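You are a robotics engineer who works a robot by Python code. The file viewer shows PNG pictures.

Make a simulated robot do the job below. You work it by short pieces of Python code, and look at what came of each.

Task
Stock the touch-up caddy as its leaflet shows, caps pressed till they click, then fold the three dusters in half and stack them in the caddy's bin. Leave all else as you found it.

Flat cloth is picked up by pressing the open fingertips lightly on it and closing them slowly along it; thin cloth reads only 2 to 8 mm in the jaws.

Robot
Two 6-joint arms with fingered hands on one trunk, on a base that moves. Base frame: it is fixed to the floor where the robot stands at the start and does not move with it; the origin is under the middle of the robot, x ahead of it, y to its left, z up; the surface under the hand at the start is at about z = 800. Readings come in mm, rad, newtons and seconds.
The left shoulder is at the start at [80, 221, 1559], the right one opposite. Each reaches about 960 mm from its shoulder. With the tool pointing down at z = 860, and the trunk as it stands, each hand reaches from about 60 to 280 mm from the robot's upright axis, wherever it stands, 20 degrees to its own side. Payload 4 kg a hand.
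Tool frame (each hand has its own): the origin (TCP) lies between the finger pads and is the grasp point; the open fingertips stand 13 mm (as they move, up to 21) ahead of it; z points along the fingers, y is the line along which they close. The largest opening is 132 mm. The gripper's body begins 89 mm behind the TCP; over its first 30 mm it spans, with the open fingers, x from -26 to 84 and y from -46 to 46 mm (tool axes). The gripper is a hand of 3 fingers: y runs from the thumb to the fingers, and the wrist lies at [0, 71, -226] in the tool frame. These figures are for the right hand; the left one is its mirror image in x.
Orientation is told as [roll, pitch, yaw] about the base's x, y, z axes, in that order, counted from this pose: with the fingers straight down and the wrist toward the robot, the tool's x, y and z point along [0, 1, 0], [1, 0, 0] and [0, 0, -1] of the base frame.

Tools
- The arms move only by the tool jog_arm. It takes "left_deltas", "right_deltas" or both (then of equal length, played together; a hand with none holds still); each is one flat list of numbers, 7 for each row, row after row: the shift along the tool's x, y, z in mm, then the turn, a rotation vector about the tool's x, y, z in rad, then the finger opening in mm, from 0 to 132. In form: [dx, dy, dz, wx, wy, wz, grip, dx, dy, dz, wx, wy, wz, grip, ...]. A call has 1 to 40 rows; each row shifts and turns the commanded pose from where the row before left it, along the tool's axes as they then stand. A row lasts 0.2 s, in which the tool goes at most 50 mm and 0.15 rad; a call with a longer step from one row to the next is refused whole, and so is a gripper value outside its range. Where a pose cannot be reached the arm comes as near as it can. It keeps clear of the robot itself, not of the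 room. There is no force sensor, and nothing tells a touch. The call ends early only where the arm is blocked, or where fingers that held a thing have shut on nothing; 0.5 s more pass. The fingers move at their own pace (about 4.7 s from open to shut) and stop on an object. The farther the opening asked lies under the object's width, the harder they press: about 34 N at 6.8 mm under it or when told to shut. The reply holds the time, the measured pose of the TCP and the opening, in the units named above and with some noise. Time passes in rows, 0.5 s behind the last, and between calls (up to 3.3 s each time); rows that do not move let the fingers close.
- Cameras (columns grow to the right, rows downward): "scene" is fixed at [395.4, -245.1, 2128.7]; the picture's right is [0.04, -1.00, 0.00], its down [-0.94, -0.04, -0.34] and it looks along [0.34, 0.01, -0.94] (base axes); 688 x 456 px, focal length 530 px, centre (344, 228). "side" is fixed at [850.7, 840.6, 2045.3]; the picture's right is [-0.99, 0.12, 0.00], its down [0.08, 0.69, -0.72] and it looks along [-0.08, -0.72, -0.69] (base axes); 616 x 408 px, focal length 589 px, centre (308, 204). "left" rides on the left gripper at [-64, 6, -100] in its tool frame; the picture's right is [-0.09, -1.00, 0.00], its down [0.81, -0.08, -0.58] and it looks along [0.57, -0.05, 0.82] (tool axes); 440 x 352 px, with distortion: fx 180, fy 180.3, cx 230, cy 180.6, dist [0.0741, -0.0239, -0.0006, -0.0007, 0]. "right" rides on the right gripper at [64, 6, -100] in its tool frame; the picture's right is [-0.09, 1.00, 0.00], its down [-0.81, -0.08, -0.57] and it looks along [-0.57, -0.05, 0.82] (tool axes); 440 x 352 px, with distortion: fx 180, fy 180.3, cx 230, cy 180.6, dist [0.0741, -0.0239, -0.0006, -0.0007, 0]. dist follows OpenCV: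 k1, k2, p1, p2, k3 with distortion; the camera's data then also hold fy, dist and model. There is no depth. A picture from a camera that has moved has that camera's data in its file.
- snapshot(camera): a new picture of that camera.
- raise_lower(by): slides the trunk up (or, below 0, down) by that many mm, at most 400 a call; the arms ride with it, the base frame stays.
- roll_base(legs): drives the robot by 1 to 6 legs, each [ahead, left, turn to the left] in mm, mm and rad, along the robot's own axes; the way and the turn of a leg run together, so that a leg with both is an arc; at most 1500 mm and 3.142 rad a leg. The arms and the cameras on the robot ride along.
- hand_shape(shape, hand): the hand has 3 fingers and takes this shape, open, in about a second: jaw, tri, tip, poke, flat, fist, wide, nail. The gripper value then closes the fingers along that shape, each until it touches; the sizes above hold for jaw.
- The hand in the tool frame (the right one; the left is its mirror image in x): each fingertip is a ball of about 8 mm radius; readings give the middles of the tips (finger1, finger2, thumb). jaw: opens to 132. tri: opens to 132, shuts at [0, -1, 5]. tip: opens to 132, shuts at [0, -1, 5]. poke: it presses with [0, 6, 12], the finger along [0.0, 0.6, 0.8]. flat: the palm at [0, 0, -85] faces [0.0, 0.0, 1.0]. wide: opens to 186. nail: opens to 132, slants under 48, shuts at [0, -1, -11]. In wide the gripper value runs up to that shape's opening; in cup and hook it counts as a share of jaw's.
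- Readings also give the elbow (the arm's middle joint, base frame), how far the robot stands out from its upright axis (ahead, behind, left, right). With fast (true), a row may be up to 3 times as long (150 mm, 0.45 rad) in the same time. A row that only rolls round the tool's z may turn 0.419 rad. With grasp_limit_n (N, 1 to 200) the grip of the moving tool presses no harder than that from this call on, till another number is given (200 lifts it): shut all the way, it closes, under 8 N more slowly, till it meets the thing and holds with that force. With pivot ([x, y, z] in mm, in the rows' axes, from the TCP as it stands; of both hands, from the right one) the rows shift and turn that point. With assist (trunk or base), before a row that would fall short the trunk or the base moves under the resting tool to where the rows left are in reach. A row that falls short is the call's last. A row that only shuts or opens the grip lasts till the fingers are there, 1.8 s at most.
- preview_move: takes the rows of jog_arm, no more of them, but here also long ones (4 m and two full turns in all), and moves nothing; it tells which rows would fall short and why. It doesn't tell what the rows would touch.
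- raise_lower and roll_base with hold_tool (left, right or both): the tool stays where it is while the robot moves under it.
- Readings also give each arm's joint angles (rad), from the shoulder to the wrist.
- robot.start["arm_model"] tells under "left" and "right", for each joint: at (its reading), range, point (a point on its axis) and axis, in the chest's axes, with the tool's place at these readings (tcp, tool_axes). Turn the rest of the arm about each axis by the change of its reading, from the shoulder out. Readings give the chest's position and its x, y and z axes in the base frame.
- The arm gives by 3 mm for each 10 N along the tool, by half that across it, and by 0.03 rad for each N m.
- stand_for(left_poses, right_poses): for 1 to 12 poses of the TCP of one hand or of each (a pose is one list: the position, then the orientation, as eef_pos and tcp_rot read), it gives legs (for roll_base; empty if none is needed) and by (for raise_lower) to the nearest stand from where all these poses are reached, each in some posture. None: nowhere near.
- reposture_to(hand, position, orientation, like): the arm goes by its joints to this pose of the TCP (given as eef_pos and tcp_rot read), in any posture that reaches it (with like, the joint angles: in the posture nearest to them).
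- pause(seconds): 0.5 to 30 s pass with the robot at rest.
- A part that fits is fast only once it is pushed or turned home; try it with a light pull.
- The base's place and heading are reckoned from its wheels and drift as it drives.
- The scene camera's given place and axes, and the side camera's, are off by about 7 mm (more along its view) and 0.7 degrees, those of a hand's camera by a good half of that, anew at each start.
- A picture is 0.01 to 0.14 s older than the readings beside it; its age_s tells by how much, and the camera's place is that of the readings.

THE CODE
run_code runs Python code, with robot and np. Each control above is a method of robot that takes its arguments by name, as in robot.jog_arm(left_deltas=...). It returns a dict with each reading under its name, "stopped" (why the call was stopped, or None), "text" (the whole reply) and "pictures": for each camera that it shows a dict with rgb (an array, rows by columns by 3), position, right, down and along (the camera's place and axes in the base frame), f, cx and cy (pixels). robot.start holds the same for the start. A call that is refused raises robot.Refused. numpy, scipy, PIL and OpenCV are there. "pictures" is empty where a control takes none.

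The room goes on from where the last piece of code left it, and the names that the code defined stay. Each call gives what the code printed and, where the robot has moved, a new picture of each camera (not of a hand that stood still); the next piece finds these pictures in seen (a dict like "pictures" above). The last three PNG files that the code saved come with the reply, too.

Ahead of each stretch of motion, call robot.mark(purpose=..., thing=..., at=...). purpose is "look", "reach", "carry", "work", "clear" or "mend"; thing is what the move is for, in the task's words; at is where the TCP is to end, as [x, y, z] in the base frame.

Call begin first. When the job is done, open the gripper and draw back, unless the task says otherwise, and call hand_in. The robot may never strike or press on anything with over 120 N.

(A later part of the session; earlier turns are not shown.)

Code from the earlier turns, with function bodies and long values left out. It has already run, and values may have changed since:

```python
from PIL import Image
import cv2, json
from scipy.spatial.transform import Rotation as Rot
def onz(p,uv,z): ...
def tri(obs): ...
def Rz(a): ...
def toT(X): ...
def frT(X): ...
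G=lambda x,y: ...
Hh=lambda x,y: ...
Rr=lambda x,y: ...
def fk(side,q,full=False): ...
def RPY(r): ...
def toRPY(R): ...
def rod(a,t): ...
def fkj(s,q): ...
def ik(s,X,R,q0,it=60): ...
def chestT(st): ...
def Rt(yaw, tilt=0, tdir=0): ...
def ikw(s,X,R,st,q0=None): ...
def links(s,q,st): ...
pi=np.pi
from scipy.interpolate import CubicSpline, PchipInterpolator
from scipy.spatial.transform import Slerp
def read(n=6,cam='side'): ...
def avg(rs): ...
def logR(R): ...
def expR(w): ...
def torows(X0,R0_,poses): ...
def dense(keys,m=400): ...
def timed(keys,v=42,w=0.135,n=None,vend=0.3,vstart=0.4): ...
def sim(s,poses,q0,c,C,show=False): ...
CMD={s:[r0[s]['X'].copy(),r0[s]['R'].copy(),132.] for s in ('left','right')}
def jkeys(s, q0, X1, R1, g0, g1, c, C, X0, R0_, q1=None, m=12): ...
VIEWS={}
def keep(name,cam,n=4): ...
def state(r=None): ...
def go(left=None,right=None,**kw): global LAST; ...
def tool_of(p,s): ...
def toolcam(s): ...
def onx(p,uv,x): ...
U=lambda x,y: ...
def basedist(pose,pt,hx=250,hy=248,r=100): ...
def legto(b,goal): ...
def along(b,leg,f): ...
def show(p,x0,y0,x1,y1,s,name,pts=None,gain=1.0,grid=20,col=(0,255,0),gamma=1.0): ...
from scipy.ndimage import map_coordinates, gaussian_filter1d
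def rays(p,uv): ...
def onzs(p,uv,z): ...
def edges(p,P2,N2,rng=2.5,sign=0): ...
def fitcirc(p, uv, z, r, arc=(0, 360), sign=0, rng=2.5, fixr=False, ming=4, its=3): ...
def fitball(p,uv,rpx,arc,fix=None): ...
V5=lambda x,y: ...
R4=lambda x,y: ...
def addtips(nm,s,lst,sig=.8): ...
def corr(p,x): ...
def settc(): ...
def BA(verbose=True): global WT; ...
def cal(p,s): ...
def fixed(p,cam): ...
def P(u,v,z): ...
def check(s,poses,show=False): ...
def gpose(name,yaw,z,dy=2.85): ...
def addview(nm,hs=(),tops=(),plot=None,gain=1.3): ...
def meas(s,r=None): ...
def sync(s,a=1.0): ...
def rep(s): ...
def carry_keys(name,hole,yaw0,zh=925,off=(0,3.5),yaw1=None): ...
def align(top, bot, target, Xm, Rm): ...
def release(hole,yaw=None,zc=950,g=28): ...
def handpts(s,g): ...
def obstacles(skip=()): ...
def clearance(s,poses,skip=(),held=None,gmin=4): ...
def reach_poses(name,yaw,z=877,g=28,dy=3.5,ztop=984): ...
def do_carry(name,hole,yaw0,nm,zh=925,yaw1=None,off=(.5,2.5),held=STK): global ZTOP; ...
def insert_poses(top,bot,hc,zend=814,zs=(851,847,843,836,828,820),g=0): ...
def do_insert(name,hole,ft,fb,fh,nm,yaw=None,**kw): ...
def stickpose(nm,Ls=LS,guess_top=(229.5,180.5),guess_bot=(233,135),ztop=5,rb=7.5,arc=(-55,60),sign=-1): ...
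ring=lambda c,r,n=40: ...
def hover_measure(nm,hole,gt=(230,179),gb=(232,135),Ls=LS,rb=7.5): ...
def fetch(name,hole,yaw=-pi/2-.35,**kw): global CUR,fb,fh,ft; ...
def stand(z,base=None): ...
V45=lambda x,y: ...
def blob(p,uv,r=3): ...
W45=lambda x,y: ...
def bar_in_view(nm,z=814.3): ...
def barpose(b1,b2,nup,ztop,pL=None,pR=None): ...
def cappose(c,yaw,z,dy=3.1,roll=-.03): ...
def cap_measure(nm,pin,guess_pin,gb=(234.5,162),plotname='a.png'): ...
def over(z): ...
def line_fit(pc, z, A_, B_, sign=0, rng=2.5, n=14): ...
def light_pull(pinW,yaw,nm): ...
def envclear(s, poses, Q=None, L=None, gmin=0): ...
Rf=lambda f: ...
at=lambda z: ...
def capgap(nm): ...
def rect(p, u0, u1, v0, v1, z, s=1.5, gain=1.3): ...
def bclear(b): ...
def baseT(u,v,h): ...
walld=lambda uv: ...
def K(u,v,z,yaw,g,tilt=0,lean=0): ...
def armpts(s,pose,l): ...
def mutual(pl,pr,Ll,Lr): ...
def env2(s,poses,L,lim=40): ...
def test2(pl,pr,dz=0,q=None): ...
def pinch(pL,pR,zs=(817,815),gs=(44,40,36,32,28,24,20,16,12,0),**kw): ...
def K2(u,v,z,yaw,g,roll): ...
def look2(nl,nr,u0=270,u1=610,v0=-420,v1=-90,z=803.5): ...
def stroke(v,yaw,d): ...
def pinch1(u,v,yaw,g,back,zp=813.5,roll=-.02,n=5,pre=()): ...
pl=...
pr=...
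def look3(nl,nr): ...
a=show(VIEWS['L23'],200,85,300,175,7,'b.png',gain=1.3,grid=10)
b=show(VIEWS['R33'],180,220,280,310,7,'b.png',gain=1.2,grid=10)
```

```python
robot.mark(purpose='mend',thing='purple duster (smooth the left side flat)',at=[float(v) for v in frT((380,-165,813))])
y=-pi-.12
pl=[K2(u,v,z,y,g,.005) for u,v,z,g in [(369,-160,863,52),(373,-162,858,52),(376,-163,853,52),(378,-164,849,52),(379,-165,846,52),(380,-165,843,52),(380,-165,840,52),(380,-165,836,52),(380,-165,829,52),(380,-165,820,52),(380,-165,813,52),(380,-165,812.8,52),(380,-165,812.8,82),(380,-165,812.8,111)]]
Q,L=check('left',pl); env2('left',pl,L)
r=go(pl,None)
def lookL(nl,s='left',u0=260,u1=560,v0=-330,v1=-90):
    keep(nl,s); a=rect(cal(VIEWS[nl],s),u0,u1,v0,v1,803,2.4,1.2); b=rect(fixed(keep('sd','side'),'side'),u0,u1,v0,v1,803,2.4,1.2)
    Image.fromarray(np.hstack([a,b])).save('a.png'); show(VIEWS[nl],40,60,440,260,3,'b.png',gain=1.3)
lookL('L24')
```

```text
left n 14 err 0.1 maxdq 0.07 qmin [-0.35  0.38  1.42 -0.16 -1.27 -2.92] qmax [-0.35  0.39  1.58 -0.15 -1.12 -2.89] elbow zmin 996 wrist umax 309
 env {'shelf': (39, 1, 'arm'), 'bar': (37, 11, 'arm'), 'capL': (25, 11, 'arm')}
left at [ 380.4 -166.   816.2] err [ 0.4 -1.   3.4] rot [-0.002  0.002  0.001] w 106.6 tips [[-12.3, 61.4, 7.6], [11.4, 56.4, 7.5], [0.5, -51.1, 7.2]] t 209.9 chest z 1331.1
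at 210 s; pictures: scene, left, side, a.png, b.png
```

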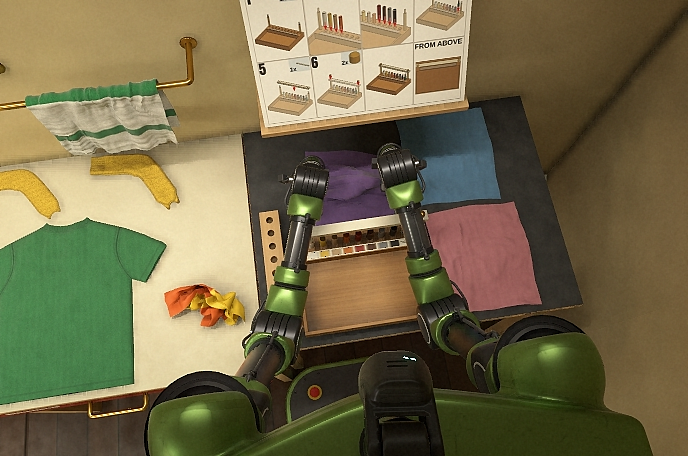

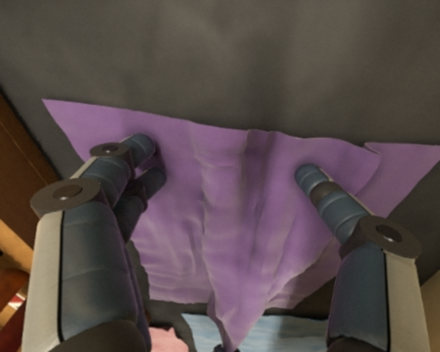

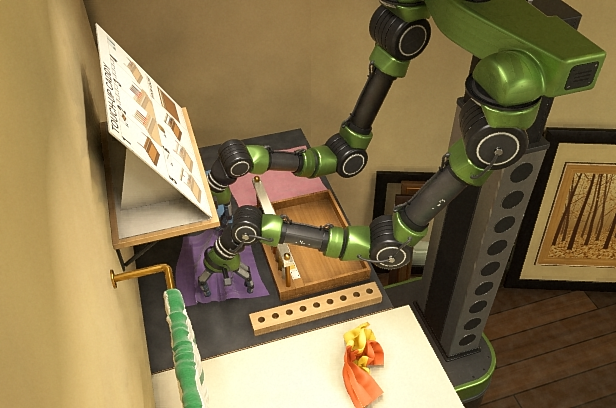

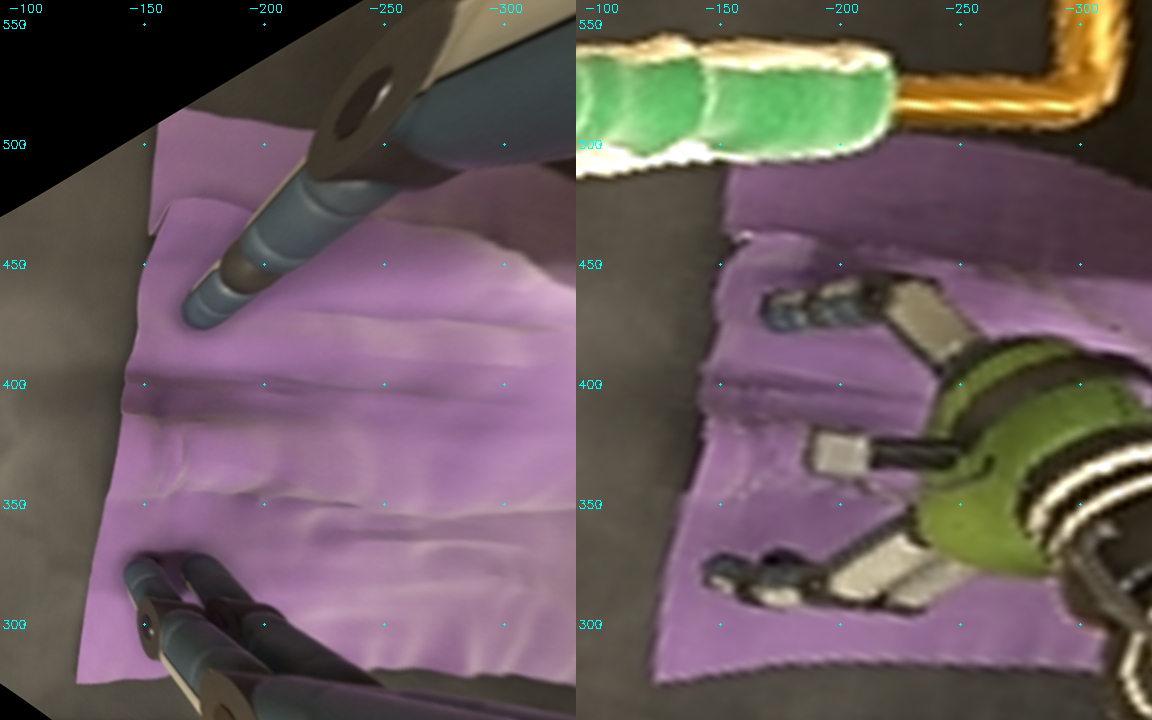

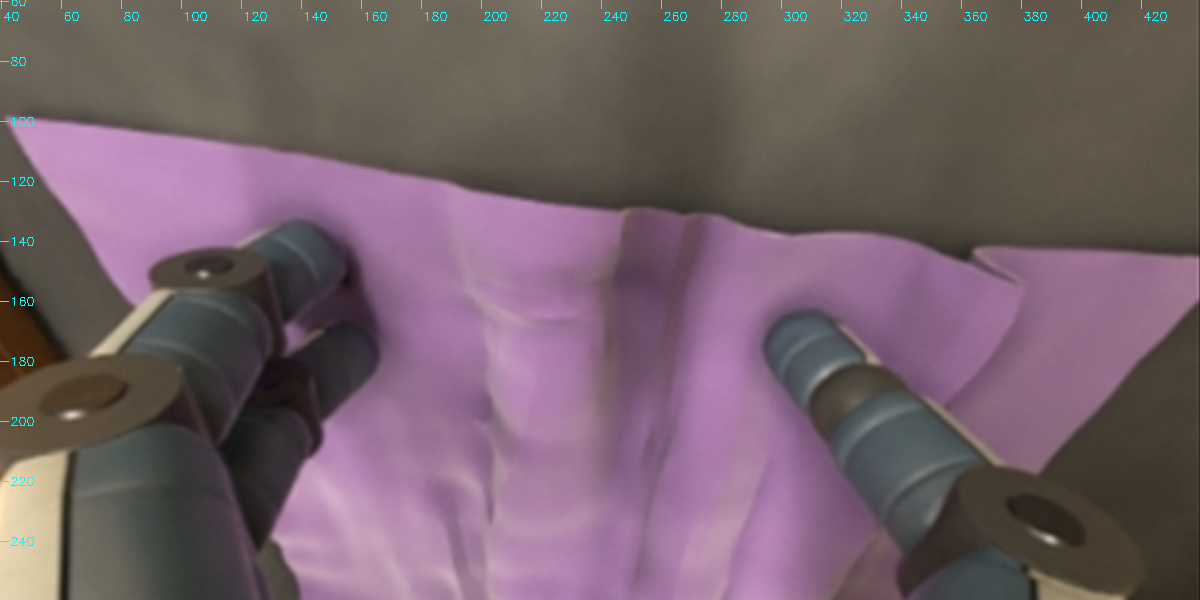

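```python
lookL('L25')
```

```text
at 210 s; pictures: a.png, b.png
```

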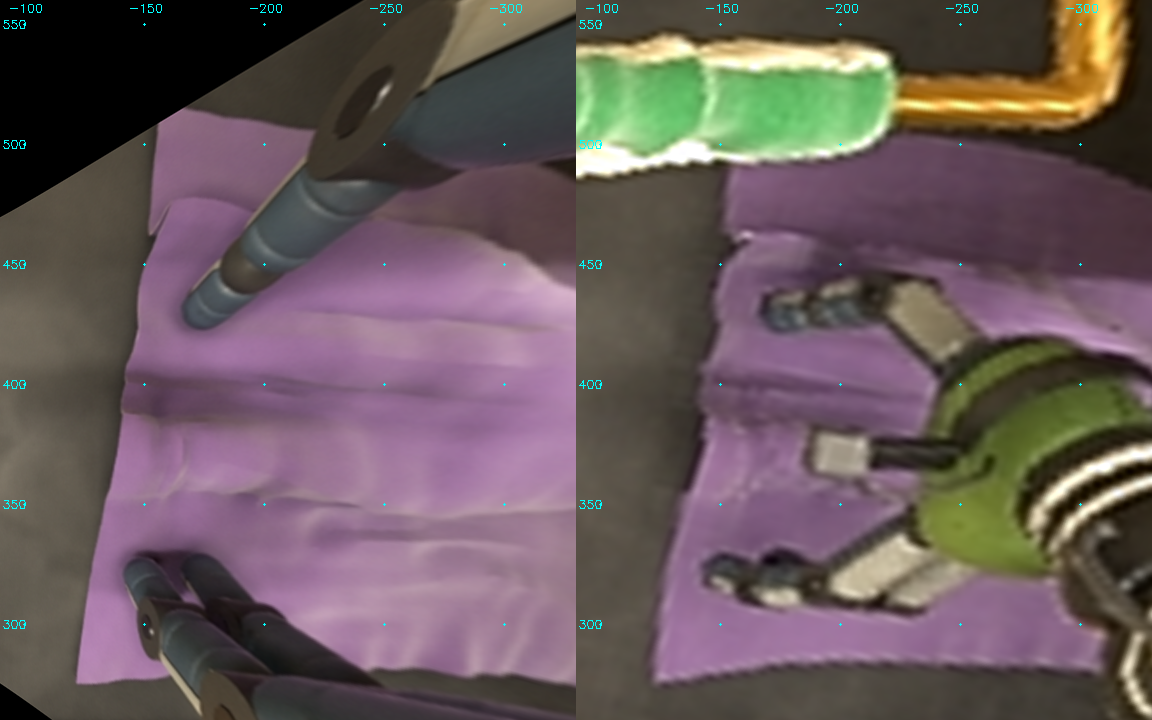

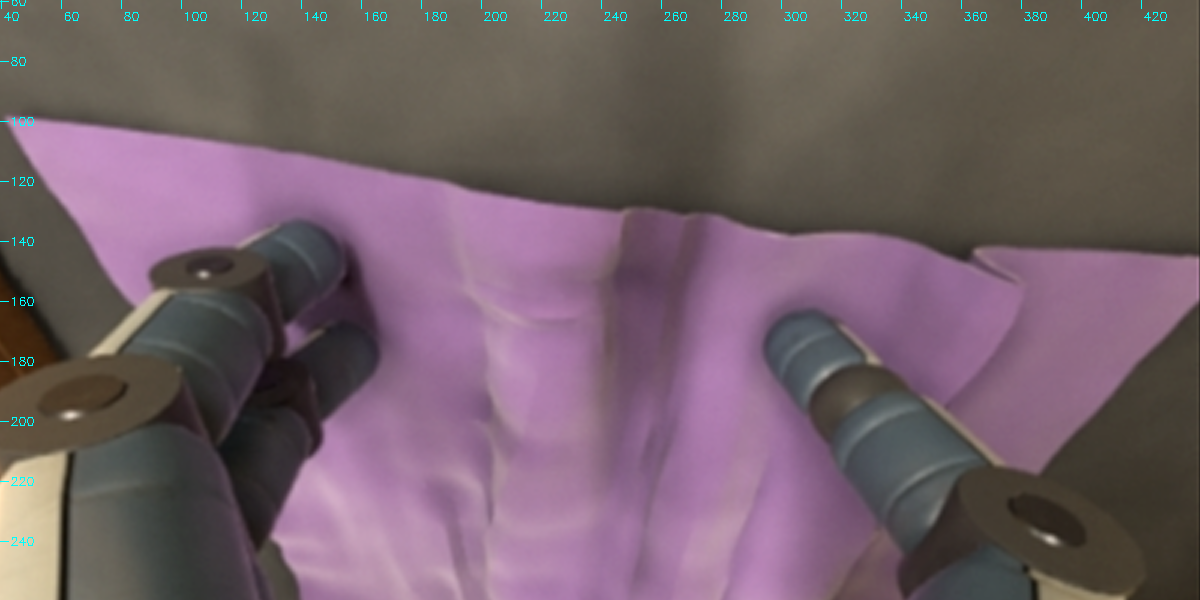

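```python
robot.mark(purpose='reach',thing='purple duster (left end of its midline)',at=[float(v) for v in frT((409.5,-170,812))])
y=-pi-.12
pl=[K2(u,v,z,y,g,.008) for u,v,z,g in [(380,-165,822,107),(382,-165,830,100),(386,-166,834,46),(391,-167,836,46),(396,-168,836,46),(400,-169,836,46),(404,-169,836,46),(407,-170,835,46),(409,-170,834,46),(409.5,-170,832,46),(409.5,-170,829,46),(409.5,-170,826,46),(409.5,-170,822,46)]]
r=go(pl,None)
lookL('L26')
```

```text
left at [ 410.4 -171.4  821.8] err [ 0.9 -1.4 -0.2] rot [0.001 0.005 0.001] w 46.0 tips [[-11.6, 31.1, 5.2], [11.9, 31.2, 5.1], [-0.3, -32.2, 3.8]] t 213.2 chest z 1330.9
at 213 s; pictures: scene, left, side, a.png, b.png
```

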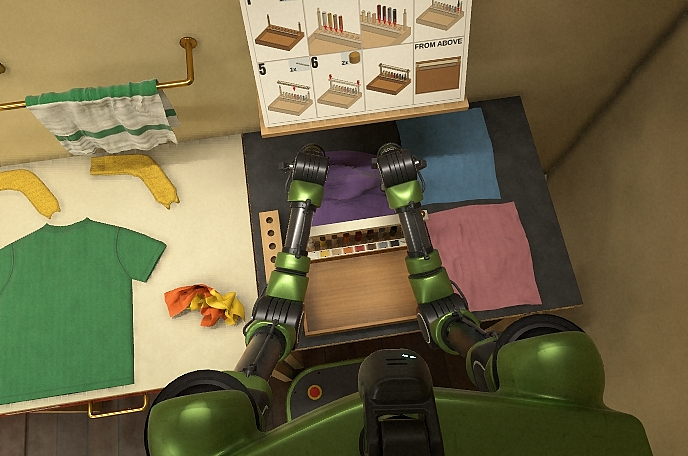

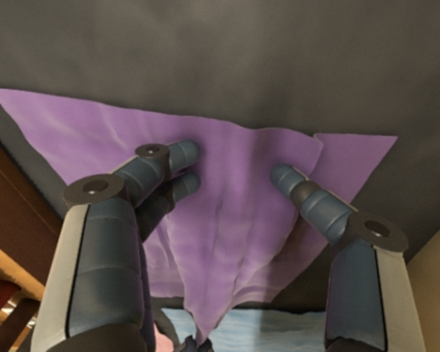

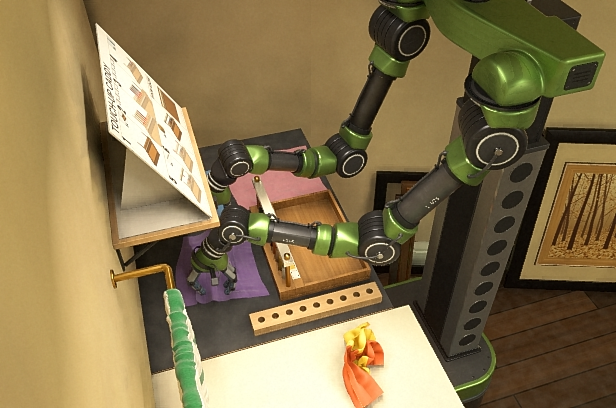

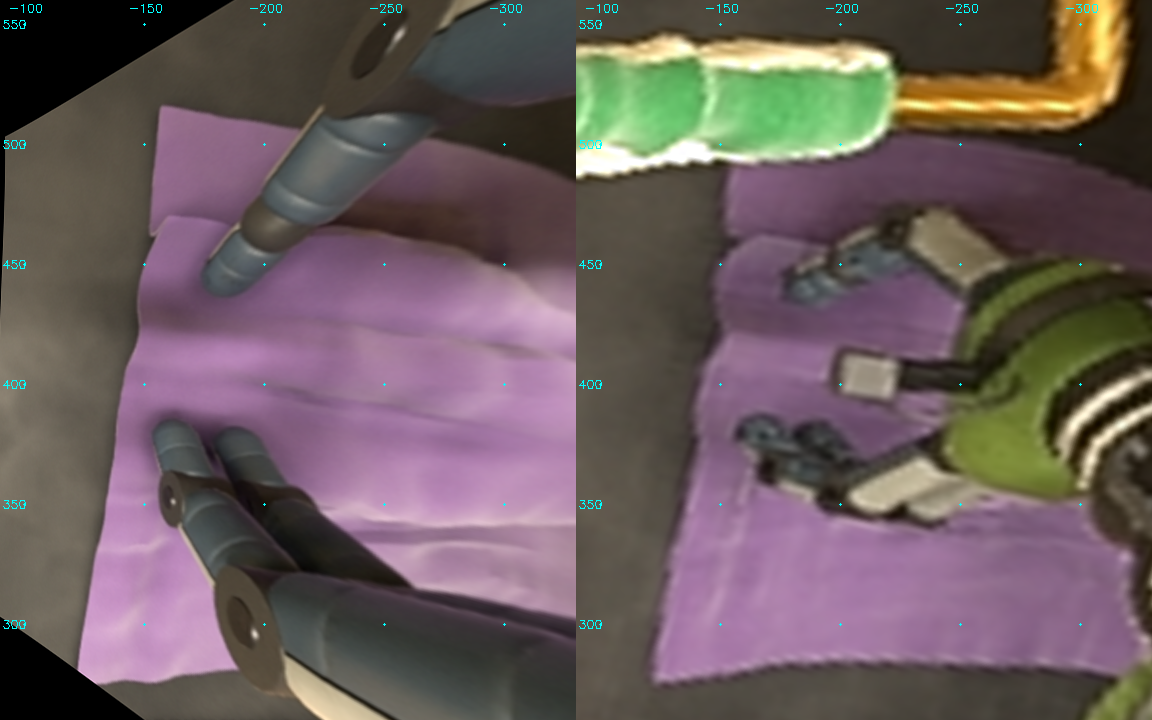

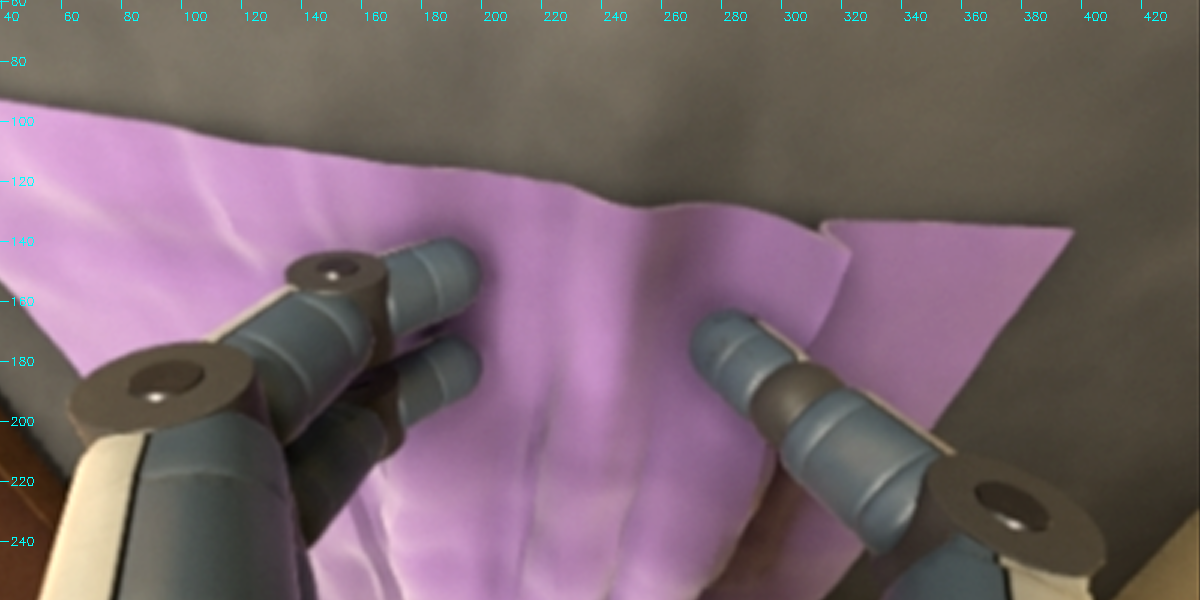

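```python
y=-pi-.12
pl=[K2(411,-170,z,y,g,.008) for z,g in [(816,46),(811.5,46),(811.5,0),(811.5,0)]]
r=go(pl,None)
lookL('L27')
```

```text
left at [ 411.3 -171.   813.9] err [ 0.3 -1.   2.4] rot [0.001 0.008 0.002] w 11.1 tips [[-12.6, 23.6, 3.9], [12.0, 21.5, 4.1], [0.7, 5.4, -1.6]] t 217.3 chest z 1331.0
at 217 s; pictures: scene, left, side, a.png, b.png
```

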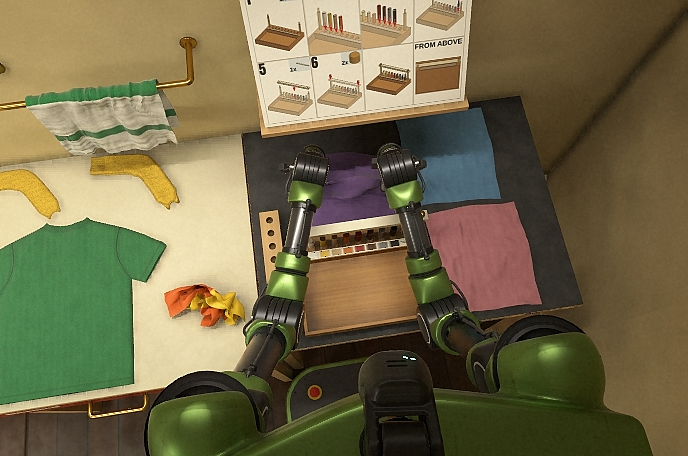

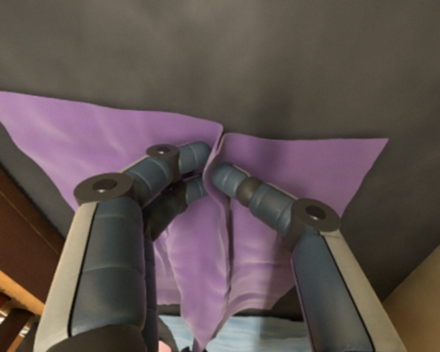

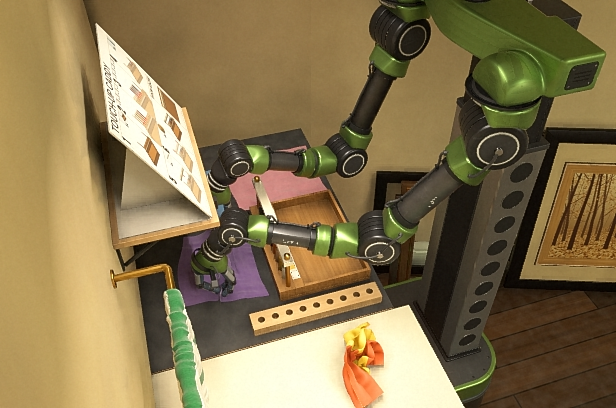

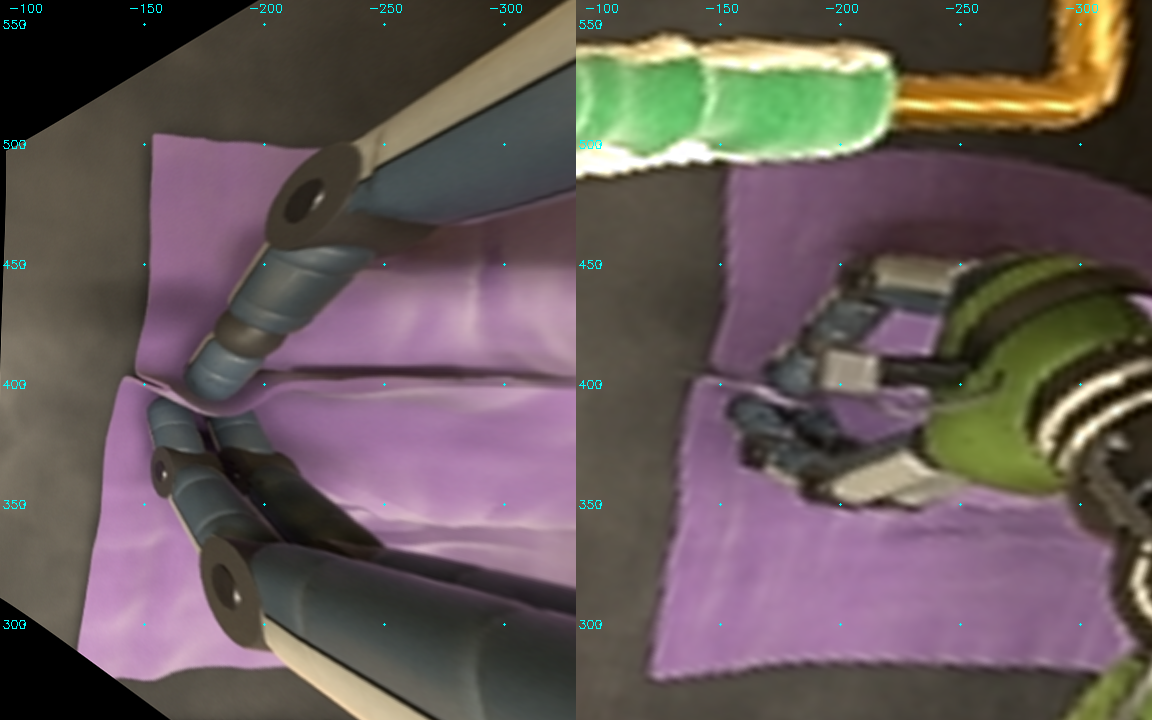

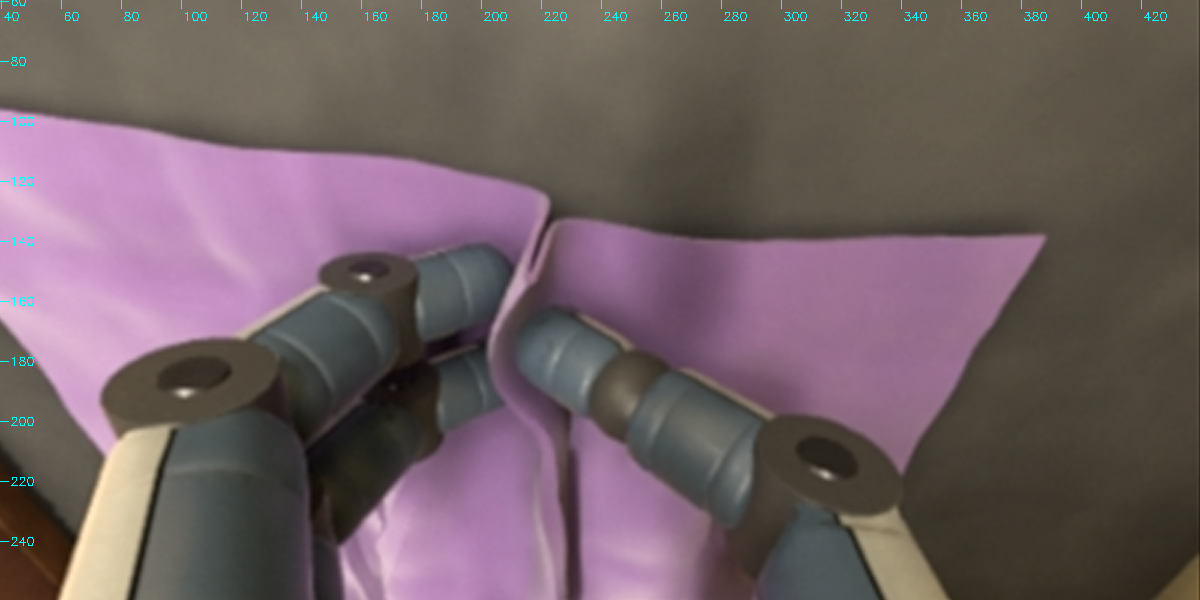

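```python
robot.mark(purpose='work',thing='purple duster (lift it by the midline so it folds in half)',at=[float(v) for v in frT((288,-354,962))])
cl,cr=CMD['left'],CMD['right']
kl=[tuple(cl),K2(409,-169,826,-pi-.11,0,0),K2(385,-164,862,-pi-.07,0,0),K2(345,-160,905,-pi-.03,0,0),K2(324,-158,938,-pi,0,0),K2(314,-158,964,-pi,0,0)]
kr=[tuple(cr),K2(354,-354.5,867,pi-.11,0,-.02),K2(343,-354.5,877,pi-.11,0,-.01),K2(317,-354.5,908,pi-.11,0,0),K2(297,-354.5,938,pi-.11,0,0),K2(288,-354.5,962,pi-.11,0,0)]
def both(kl,kr,ts,n):
    # keys of both hands at shared times ts (0..1), eased, n rows
    f=np.linspace(0,1,n+1)[1:]; f=.35*f+.65*(3*f**2-2*f**3); out=[]
    for ks in (kl,kr):
        Xi=PchipInterpolator(ts,np.array([k[0] for k in ks]))(f); Ri=Slerp(ts,Rot.from_matrix([k[1] for k in ks]))(np.clip(f,0,1)).as_matrix(); gi=np.interp(f,ts,[k[2] for k in ks])
        out.append([(x,r_,float(g)) for x,r_,g in zip(Xi,Ri,gi)])
    return out
pl,pr=both(kl,kr,[0,.1,.36,.66,.86,1],10)
test2(pl,pr)
print([round(float(np.linalg.norm((a[0]+a[1]@[0,14,3])-(b[0]+b[1]@[0,-13,3])))) for a,b in zip(pl,pr)])
r=go(pl,pr)
look3('L28','R34')
```

```text
left n 10 err 0.0 maxdq 0.10 qmin [-0.4   0.36  1.29 -0.25 -1.62 -2.89] qmax [-0.34  0.47  1.9  -0.16 -1.08 -2.83] elbow zmin 994 wrist umax 339
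 env {'shelf': (26, 3, 'arm'), 'capL': (32, 0, 'arm')}
right n 10 err 0.0 maxdq 0.07 qmin [-0.18  0.23  1.71 -0.19 -1.66 -2.93] qmax [-0.15  0.29  2.09 -0.17 -1.35 -2.89] elbow zmin 975 wrist umax 289
 env {'bar': (17, 6, 'hand'), 'capR': (34, 7, 'hand'), 'sticks': (29, 6, 'hand')}
mutual [83. 80. 78. 77. 76. 75. 75. 75. 75. 75.]
[196, 194, 193, 194, 195, 196, 197, 198, 198, 198]
left at [ 314.3 -159.2  963.7] err [ 0.3 -1.2 -0.3] rot [-0.002  0.004 -0.002] w 6.8 tips [[-11.8, 20.0, 4.3], [13.1, 19.3, 3.9], [0.8, 7.7, 0.1]] t 219.9 chest z 1330.9
right at [ 288.5 -354.1  961.1] err [ 0.5  0.4 -0.9] rot [-0.002  0.    -0.002] w 10.1 tips [[12.0, -3.7, 1.8], [-11.9, -5.6, 1.6], [-0.2, -21.5, 1.8]] t 219.9 chest z 1330.9
at 222 s; pictures: scene, right, left, side, b.png, c.png
```

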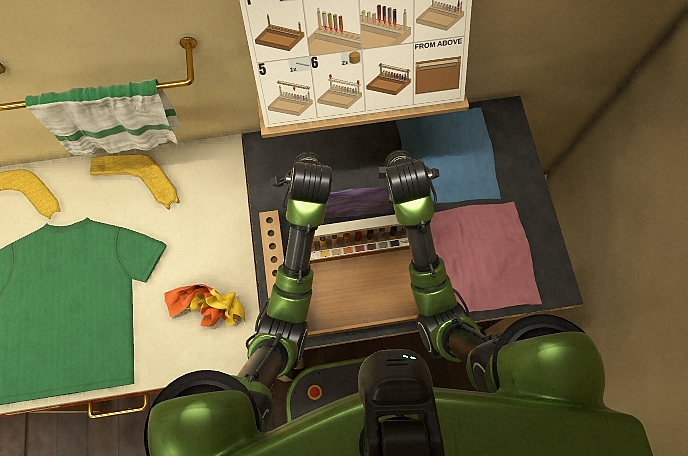

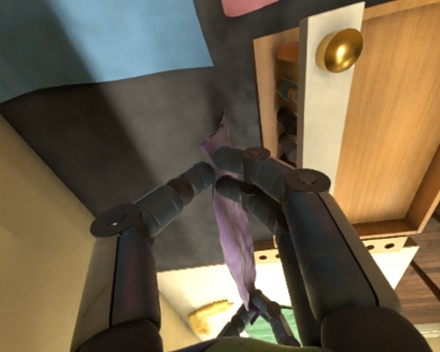

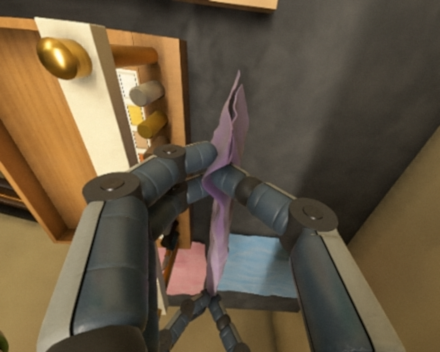

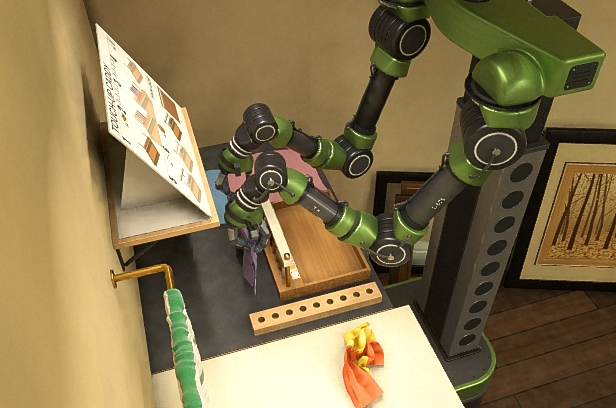

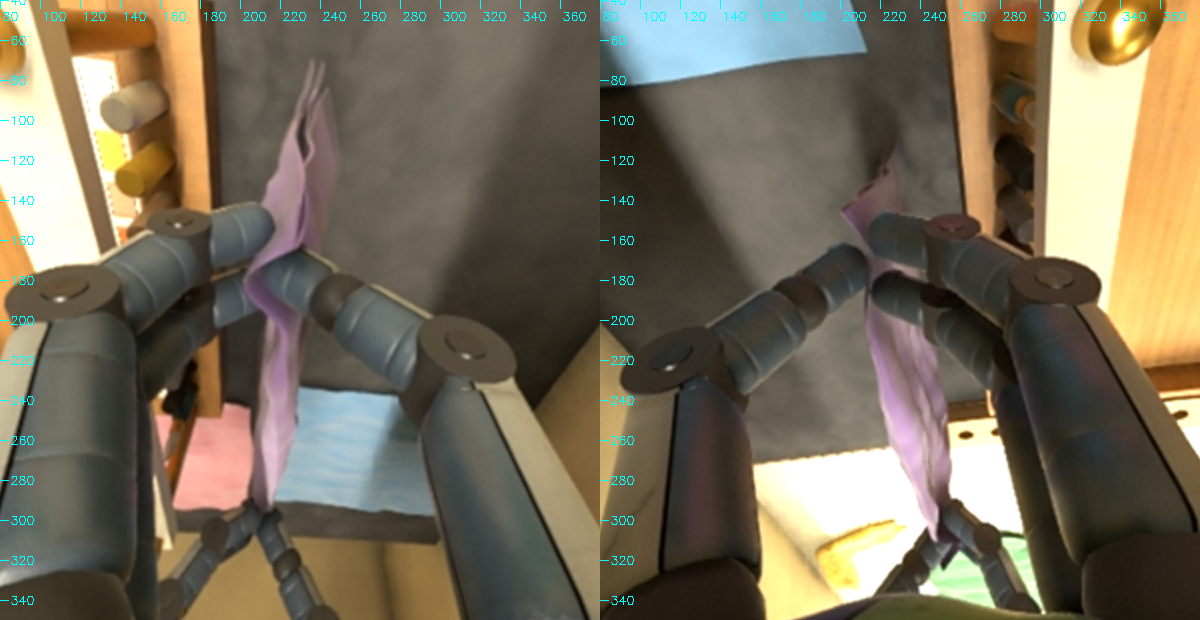

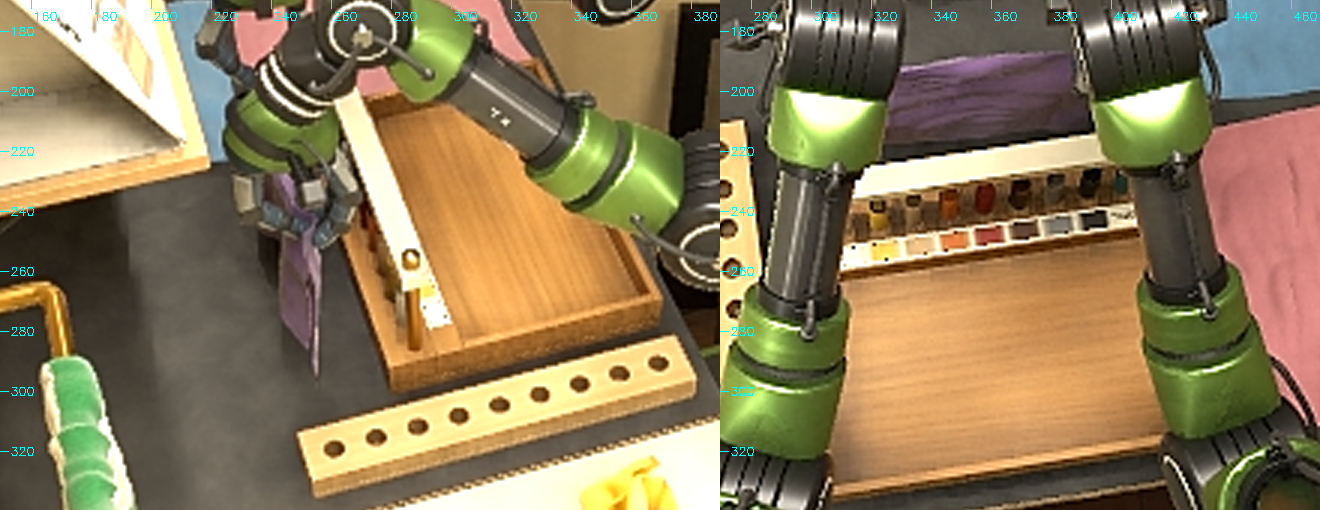

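```python
keep('L29','left'); keep('R35','right'); keep('sd','side',8); keep('sc','scene',8)
a=show(VIEWS['L29'],195,55,265,165,7,'a.png',gain=1.7,grid=10); b=show(VIEWS['R35'],180,95,260,205,7,'a.png',gain=1.9,grid=10); Image.fromarray(np.hstack([a,b])).save('a.png')
show(VIEWS['sd'],225,215,275,305,11,'b.png',gain=1.6,grid=5)
show(VIEWS['sc'],300,170,420,235,9,'c.png',gain=2.2,grid=10)
```

```text
at 222 s; pictures: a.png, b.png, c.png
```

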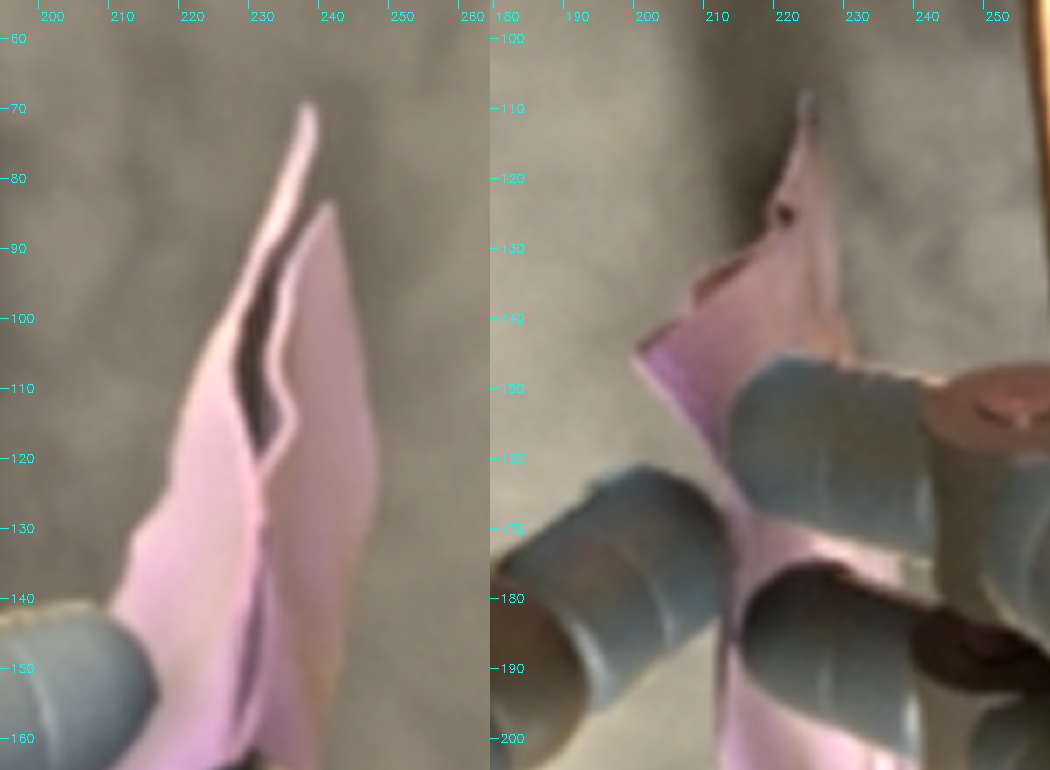

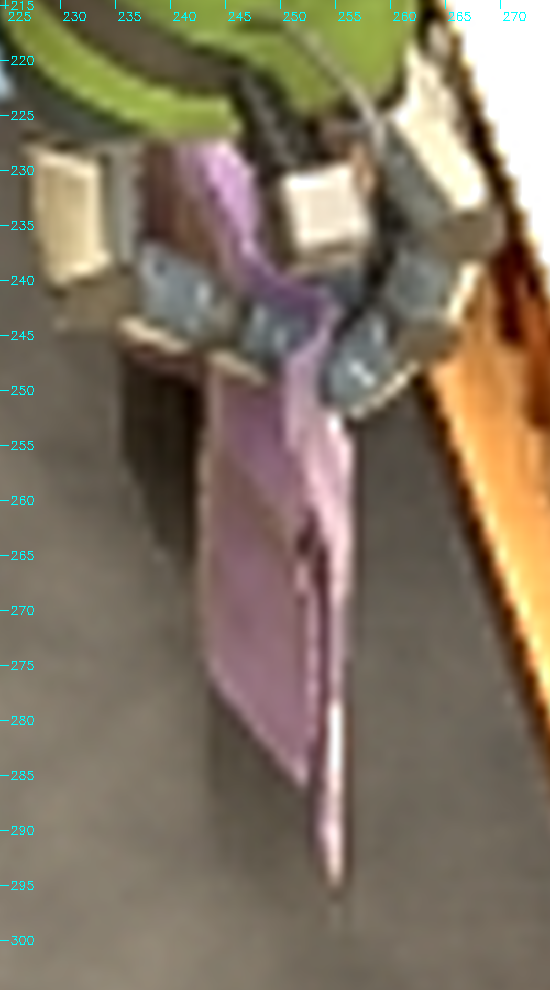

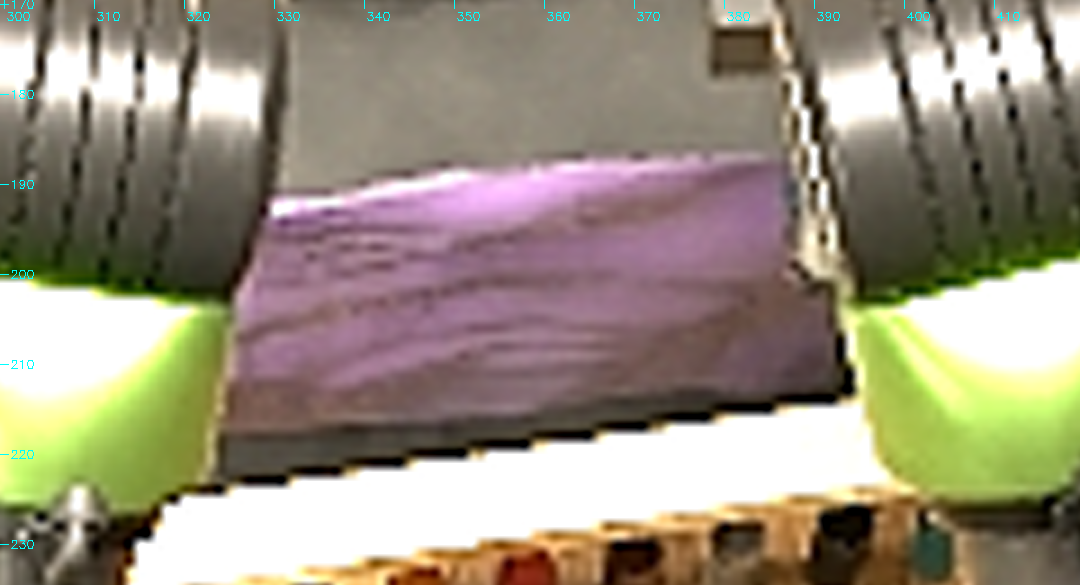

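```python
pL=cal(VIEWS['L29'],'left'); pR=cal(VIEWS['R35'],'right'); pS=fixed(VIEWS['sd'],'side'); pC=fixed(VIEWS['sc'],'scene')
for nm,a,b in [('near corner',(238.3,69),(255,295.5)),('far corner',(241.5,83),(252.3,286.5)),('fold end',(231.5,128),(252,257))]:
    X,e=tri([(pL,a),(pS,b)]); print(nm,toT(X).round(1),e)
for uv in [(224.8,107.5),(225,112),(200,145.5)]:
    print(uv,[toT(onz(pR,uv,z)).round(0).tolist() for z in (815,835,855,955)])
for uv in [(325,217.3),(350,216),(370,214)]:
    print(uv,[toT(onz(pC,uv,z)).round(0).tolist() for z in (815,835)])
```

```text
near corner [ 315.1 -110.8  828.6] [0.3, 0.3]
far corner [ 318.3 -120.   855.7] [0.0, 0.0]
fold end [ 309.1 -131.8  953.6] [0.1, 0.1]
(224.8, 107.5) [[296.0, -364.0, 815.0], [295.0, -368.0, 835.0], [293.0, -373.0, 855.0], [285.0, -394.0, 955.0]]
(225, 112) [[297.0, -358.0, 815.0], [296.0, -363.0, 835.0], [294.0, -368.0, 855.0], [286.0, -392.0, 955.0]]
(200, 145.5) [[344.0, -320.0, 815.0], [339.0, -328.0, 835.0], [333.0, -336.0, 855.0], [306.0, -375.0, 955.0]]
(325, 217.3) [[307.0, -183.0, 815.0], [299.0, -183.0, 835.0]]
(350, 216) [[300.0, -249.0, 815.0], [293.0, -248.0, 835.0]]
(370, 214) [[297.0, -302.0, 815.0], [290.0, -300.0, 835.0]]
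at 222 s; pictures: none, as the robot has not moved
```

```python
def sim2d(path,Ln=132,Lf=105,loop=42,c=11.,mu=.6,mus=.4,h=5.,zf=810.,T=None,snaps=8,th=2.2,wall=(13,192,842.7)):
    # path: rows of t,u,z,tilt,gap (u,z = clamp point; tilt>0 = tips point away from the robot); near layer first
    path=np.array(path,float); T=T or path[-1,0]; N=int(round((Ln+Lf+loop)/h))+1; h=(Ln+Lf+loop)/(N-1)
    i1=int(round(Ln/h)); i2=N-1-int(round(Lf/h)); g=9810.; B=c**3*g; ks=(4000.)**2/h**2; kc=1500.**2; dt=2.5e-4
    u0,z0=path[0,1:3]; x=np.zeros((N,2)); s=np.arange(N)*h; sm=(i1+i2)/2*h
    x[:,0]=u0+np.clip((s-sm)/h,-1,1)*th*.6; x[:,1]=z0+(i2-i1)/2*h-np.maximum(abs(s-sm),h*.2); v=np.zeros_like(x)
    ii=np.arange(N); far=np.abs(ii[:,None]-(ii[None,:-1]+.5))>2; out=[]; nst=int(T/dt); prev=None; pairs=None
    tt=np.arange(nst+1)*dt; Pp=np.c_[tuple(np.interp(tt,path[:,0],path[:,k]) for k in range(1,5))]; Pp=gaussian_filter1d(Pp,.05/dt,axis=0,mode='nearest')
    def fr(F,idx,n,pen,vr,m):
        Nn=np.maximum(kc*pen-600*(vr*n).sum(1),0); vt=vr-n*(vr*n).sum(1)[:,None]; sp=np.linalg.norm(vt,axis=1)+1e-9
        return n*Nn[:,None]-vt/sp[:,None]*np.minimum(m*Nn,sp*1500)[:,None]
    for k in range(nst+1):
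        u,z,ti,gap=Pp[k]; ez=np.array([np.sin(ti),-np.cos(ti)]); ey=np.array([np.cos(ti),np.sin(ti)]); C_=np.array([u,z])
        yt=gap/2+8+th; yk=np.interp(gap,[0,34,60],[42,50,53])
        FA=np.array([C_-ey*yt,C_+ey*yt]); FB=np.array([C_-ey*yk-ez*48,C_+ey*yk-ez*48]); FV=np.zeros((2,2)) if prev is None else (FA-prev)/dt; prev=FA
        d=np.diff(x,axis=0); l=np.sqrt((d*d).sum(1)); t=d/l[:,None]; f=t*(ks*(l-h)+200*(np.diff(v,axis=0)*t).sum(1))[:,None]
        F=np.zeros_like(x); F[:-1]+=f; F[1:]-=f; F[:,1]-=g; F-=v*8
        ang=np.arctan2(t[:-1,0]*t[1:,1]-t[:-1,1]*t[1:,0],(t[:-1]*t[1:]).sum(1)); n=np.c_[-t[:,1],t[:,0]]/l[:,None]; om=(np.diff(v,axis=0)*n).sum(1)
        M=B/h**2*(ang+.001*np.diff(om)); Mt=np.r_[0,M]-np.r_[M,0]; F[1:]-=n*Mt[:,None]; F[:-1]+=n*Mt[:,None]
        m=np.nonzero(x[:,1]<zf+th/2)[0]
        if len(m): F[m]+=fr(F,m,np.tile([0,1.],(len(m),1)),zf+th/2-x[m,1],v[m],mu)
        for uw,sg in ((wall[0],1),(wall[1],-1)):
            m=np.nonzero(((x[:,0]-uw)*sg<1)&(x[:,1]<wall[2]+1))[0]
            if len(m):
                pu=1-(x[m,0]-uw)*sg; pz=wall[2]+1-x[m,1]; side=pu<pz; F[m]+=fr(F,m,np.where(side[:,None],[sg,0.],[0,1.]),np.minimum(pu,pz),v[m],mu)
        for j in range(2):
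            ab=FB[j]-FA[j]; a=np.clip((x-FA[j])@ab/(ab@ab),0,1); w=x-FA[j]-a[:,None]*ab; dd=np.sqrt((w*w).sum(1)); pen=8+3*a+th*.4-dd; m=np.nonzero(pen>0)[0]
            if len(m): F[m]+=fr(F,m,w[m]/dd[m,None],pen[m],v[m]-FV[j],.9)
        if k%40==0: pairs=np.nonzero(far&(np.linalg.norm(x[:,None]-(x[None,:-1]+x[None,1:])/2,axis=2)<h+th+3))
        a_,b_=pairs
        if len(a_):
            al=np.clip(((x[a_]-x[b_])*t[b_]).sum(1)/l[b_],0,1); w=x[a_]-x[b_]-al[:,None]*d[b_]; dd=np.sqrt((w*w).sum(1))+1e-9; m=np.nonzero(dd<th)[0]
            if len(m):
                A,B_,al=a_[m],b_[m],al[m,None]; ff=.4*fr(F,m,w[m]/dd[m,None],th-dd[m],v[A]-v[B_]*(1-al)-v[B_+1]*al,mus)
                np.add.at(F,A,ff); np.add.at(F,B_,-ff*(1-al)); np.add.at(F,B_+1,-ff*al)
        if gap<.5:
            for i,sg in ((i1,-1),(i2,1)): F[i]+=1200.**2*(C_+ey*sg*th*.55-x[i])-1000*(v[i]-FV[0])
        v+=F*dt; x+=v*dt
        if k%(nst//snaps)==0 and k>0 or k==nst: out.append((k*dt,x.copy(),FA,FB))
    return out[:snaps-1]+out[-1:]
def draw2d(out,s=1.5,zf=810):
    ims=[]
    for t,x,FA,FB in out:
        im=np.full((int(170*s),int(215*s),3),255,np.uint8); px=lambda p:np.round(np.c_[np.atleast_2d(p)[:,0]*s,(975-np.atleast_2d(p)[:,1])*s]).astype(np.int32)
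        cv2.polylines(im,[px([[5,842.7],[13,842.7],[13,810],[192,810],[192,842.7],[215,842.7]])],False,(150,90,0),1)
        for j in range(2): cv2.line(im,tuple(px(FA[j])[0]),tuple(px(FB[j])[0]),(170,170,170),int(16*s))
        cv2.polylines(im,[px(x)],False,(130,0,160),1,cv2.LINE_AA); cv2.putText(im,'%.1f'%t,(2,12),0,.4,(0,0,0),1); ims.append(im)
    x=out[-1][1]; print('edges',x[0].round(0),x[-1].round(0),'umin %.0f umax %.0f height %.0f'%(x[:,0].min(),x[:,0].max(),x[:,1].max()-zf))
    return np.vstack([np.hstack(ims[i:i+4]) for i in range(0,len(ims),4)])
import time; t0=time.time()
pa=[(0,172,946,.15,0),(.2,172,943,.15,0),(.5,164,934,.15,0),(1.0,170,916,.2,0),(1.3,158,908,.22,0),(2.4,78,832,.35,0),(2.7,70,828,.35,0),(2.8,70,828,.35,0),(3.5,62,834,.35,20),(4.2,45,880,.35,30)]
o=sim2d(pa); Image.fromarray(draw2d(o)).save('a.png'); print(time.time()-t0)
```

```text
edges [163. 811.] [169. 820.] umin 46 umax 176 height 11
4.303802967071533
at 222 s; pictures: a.png
```

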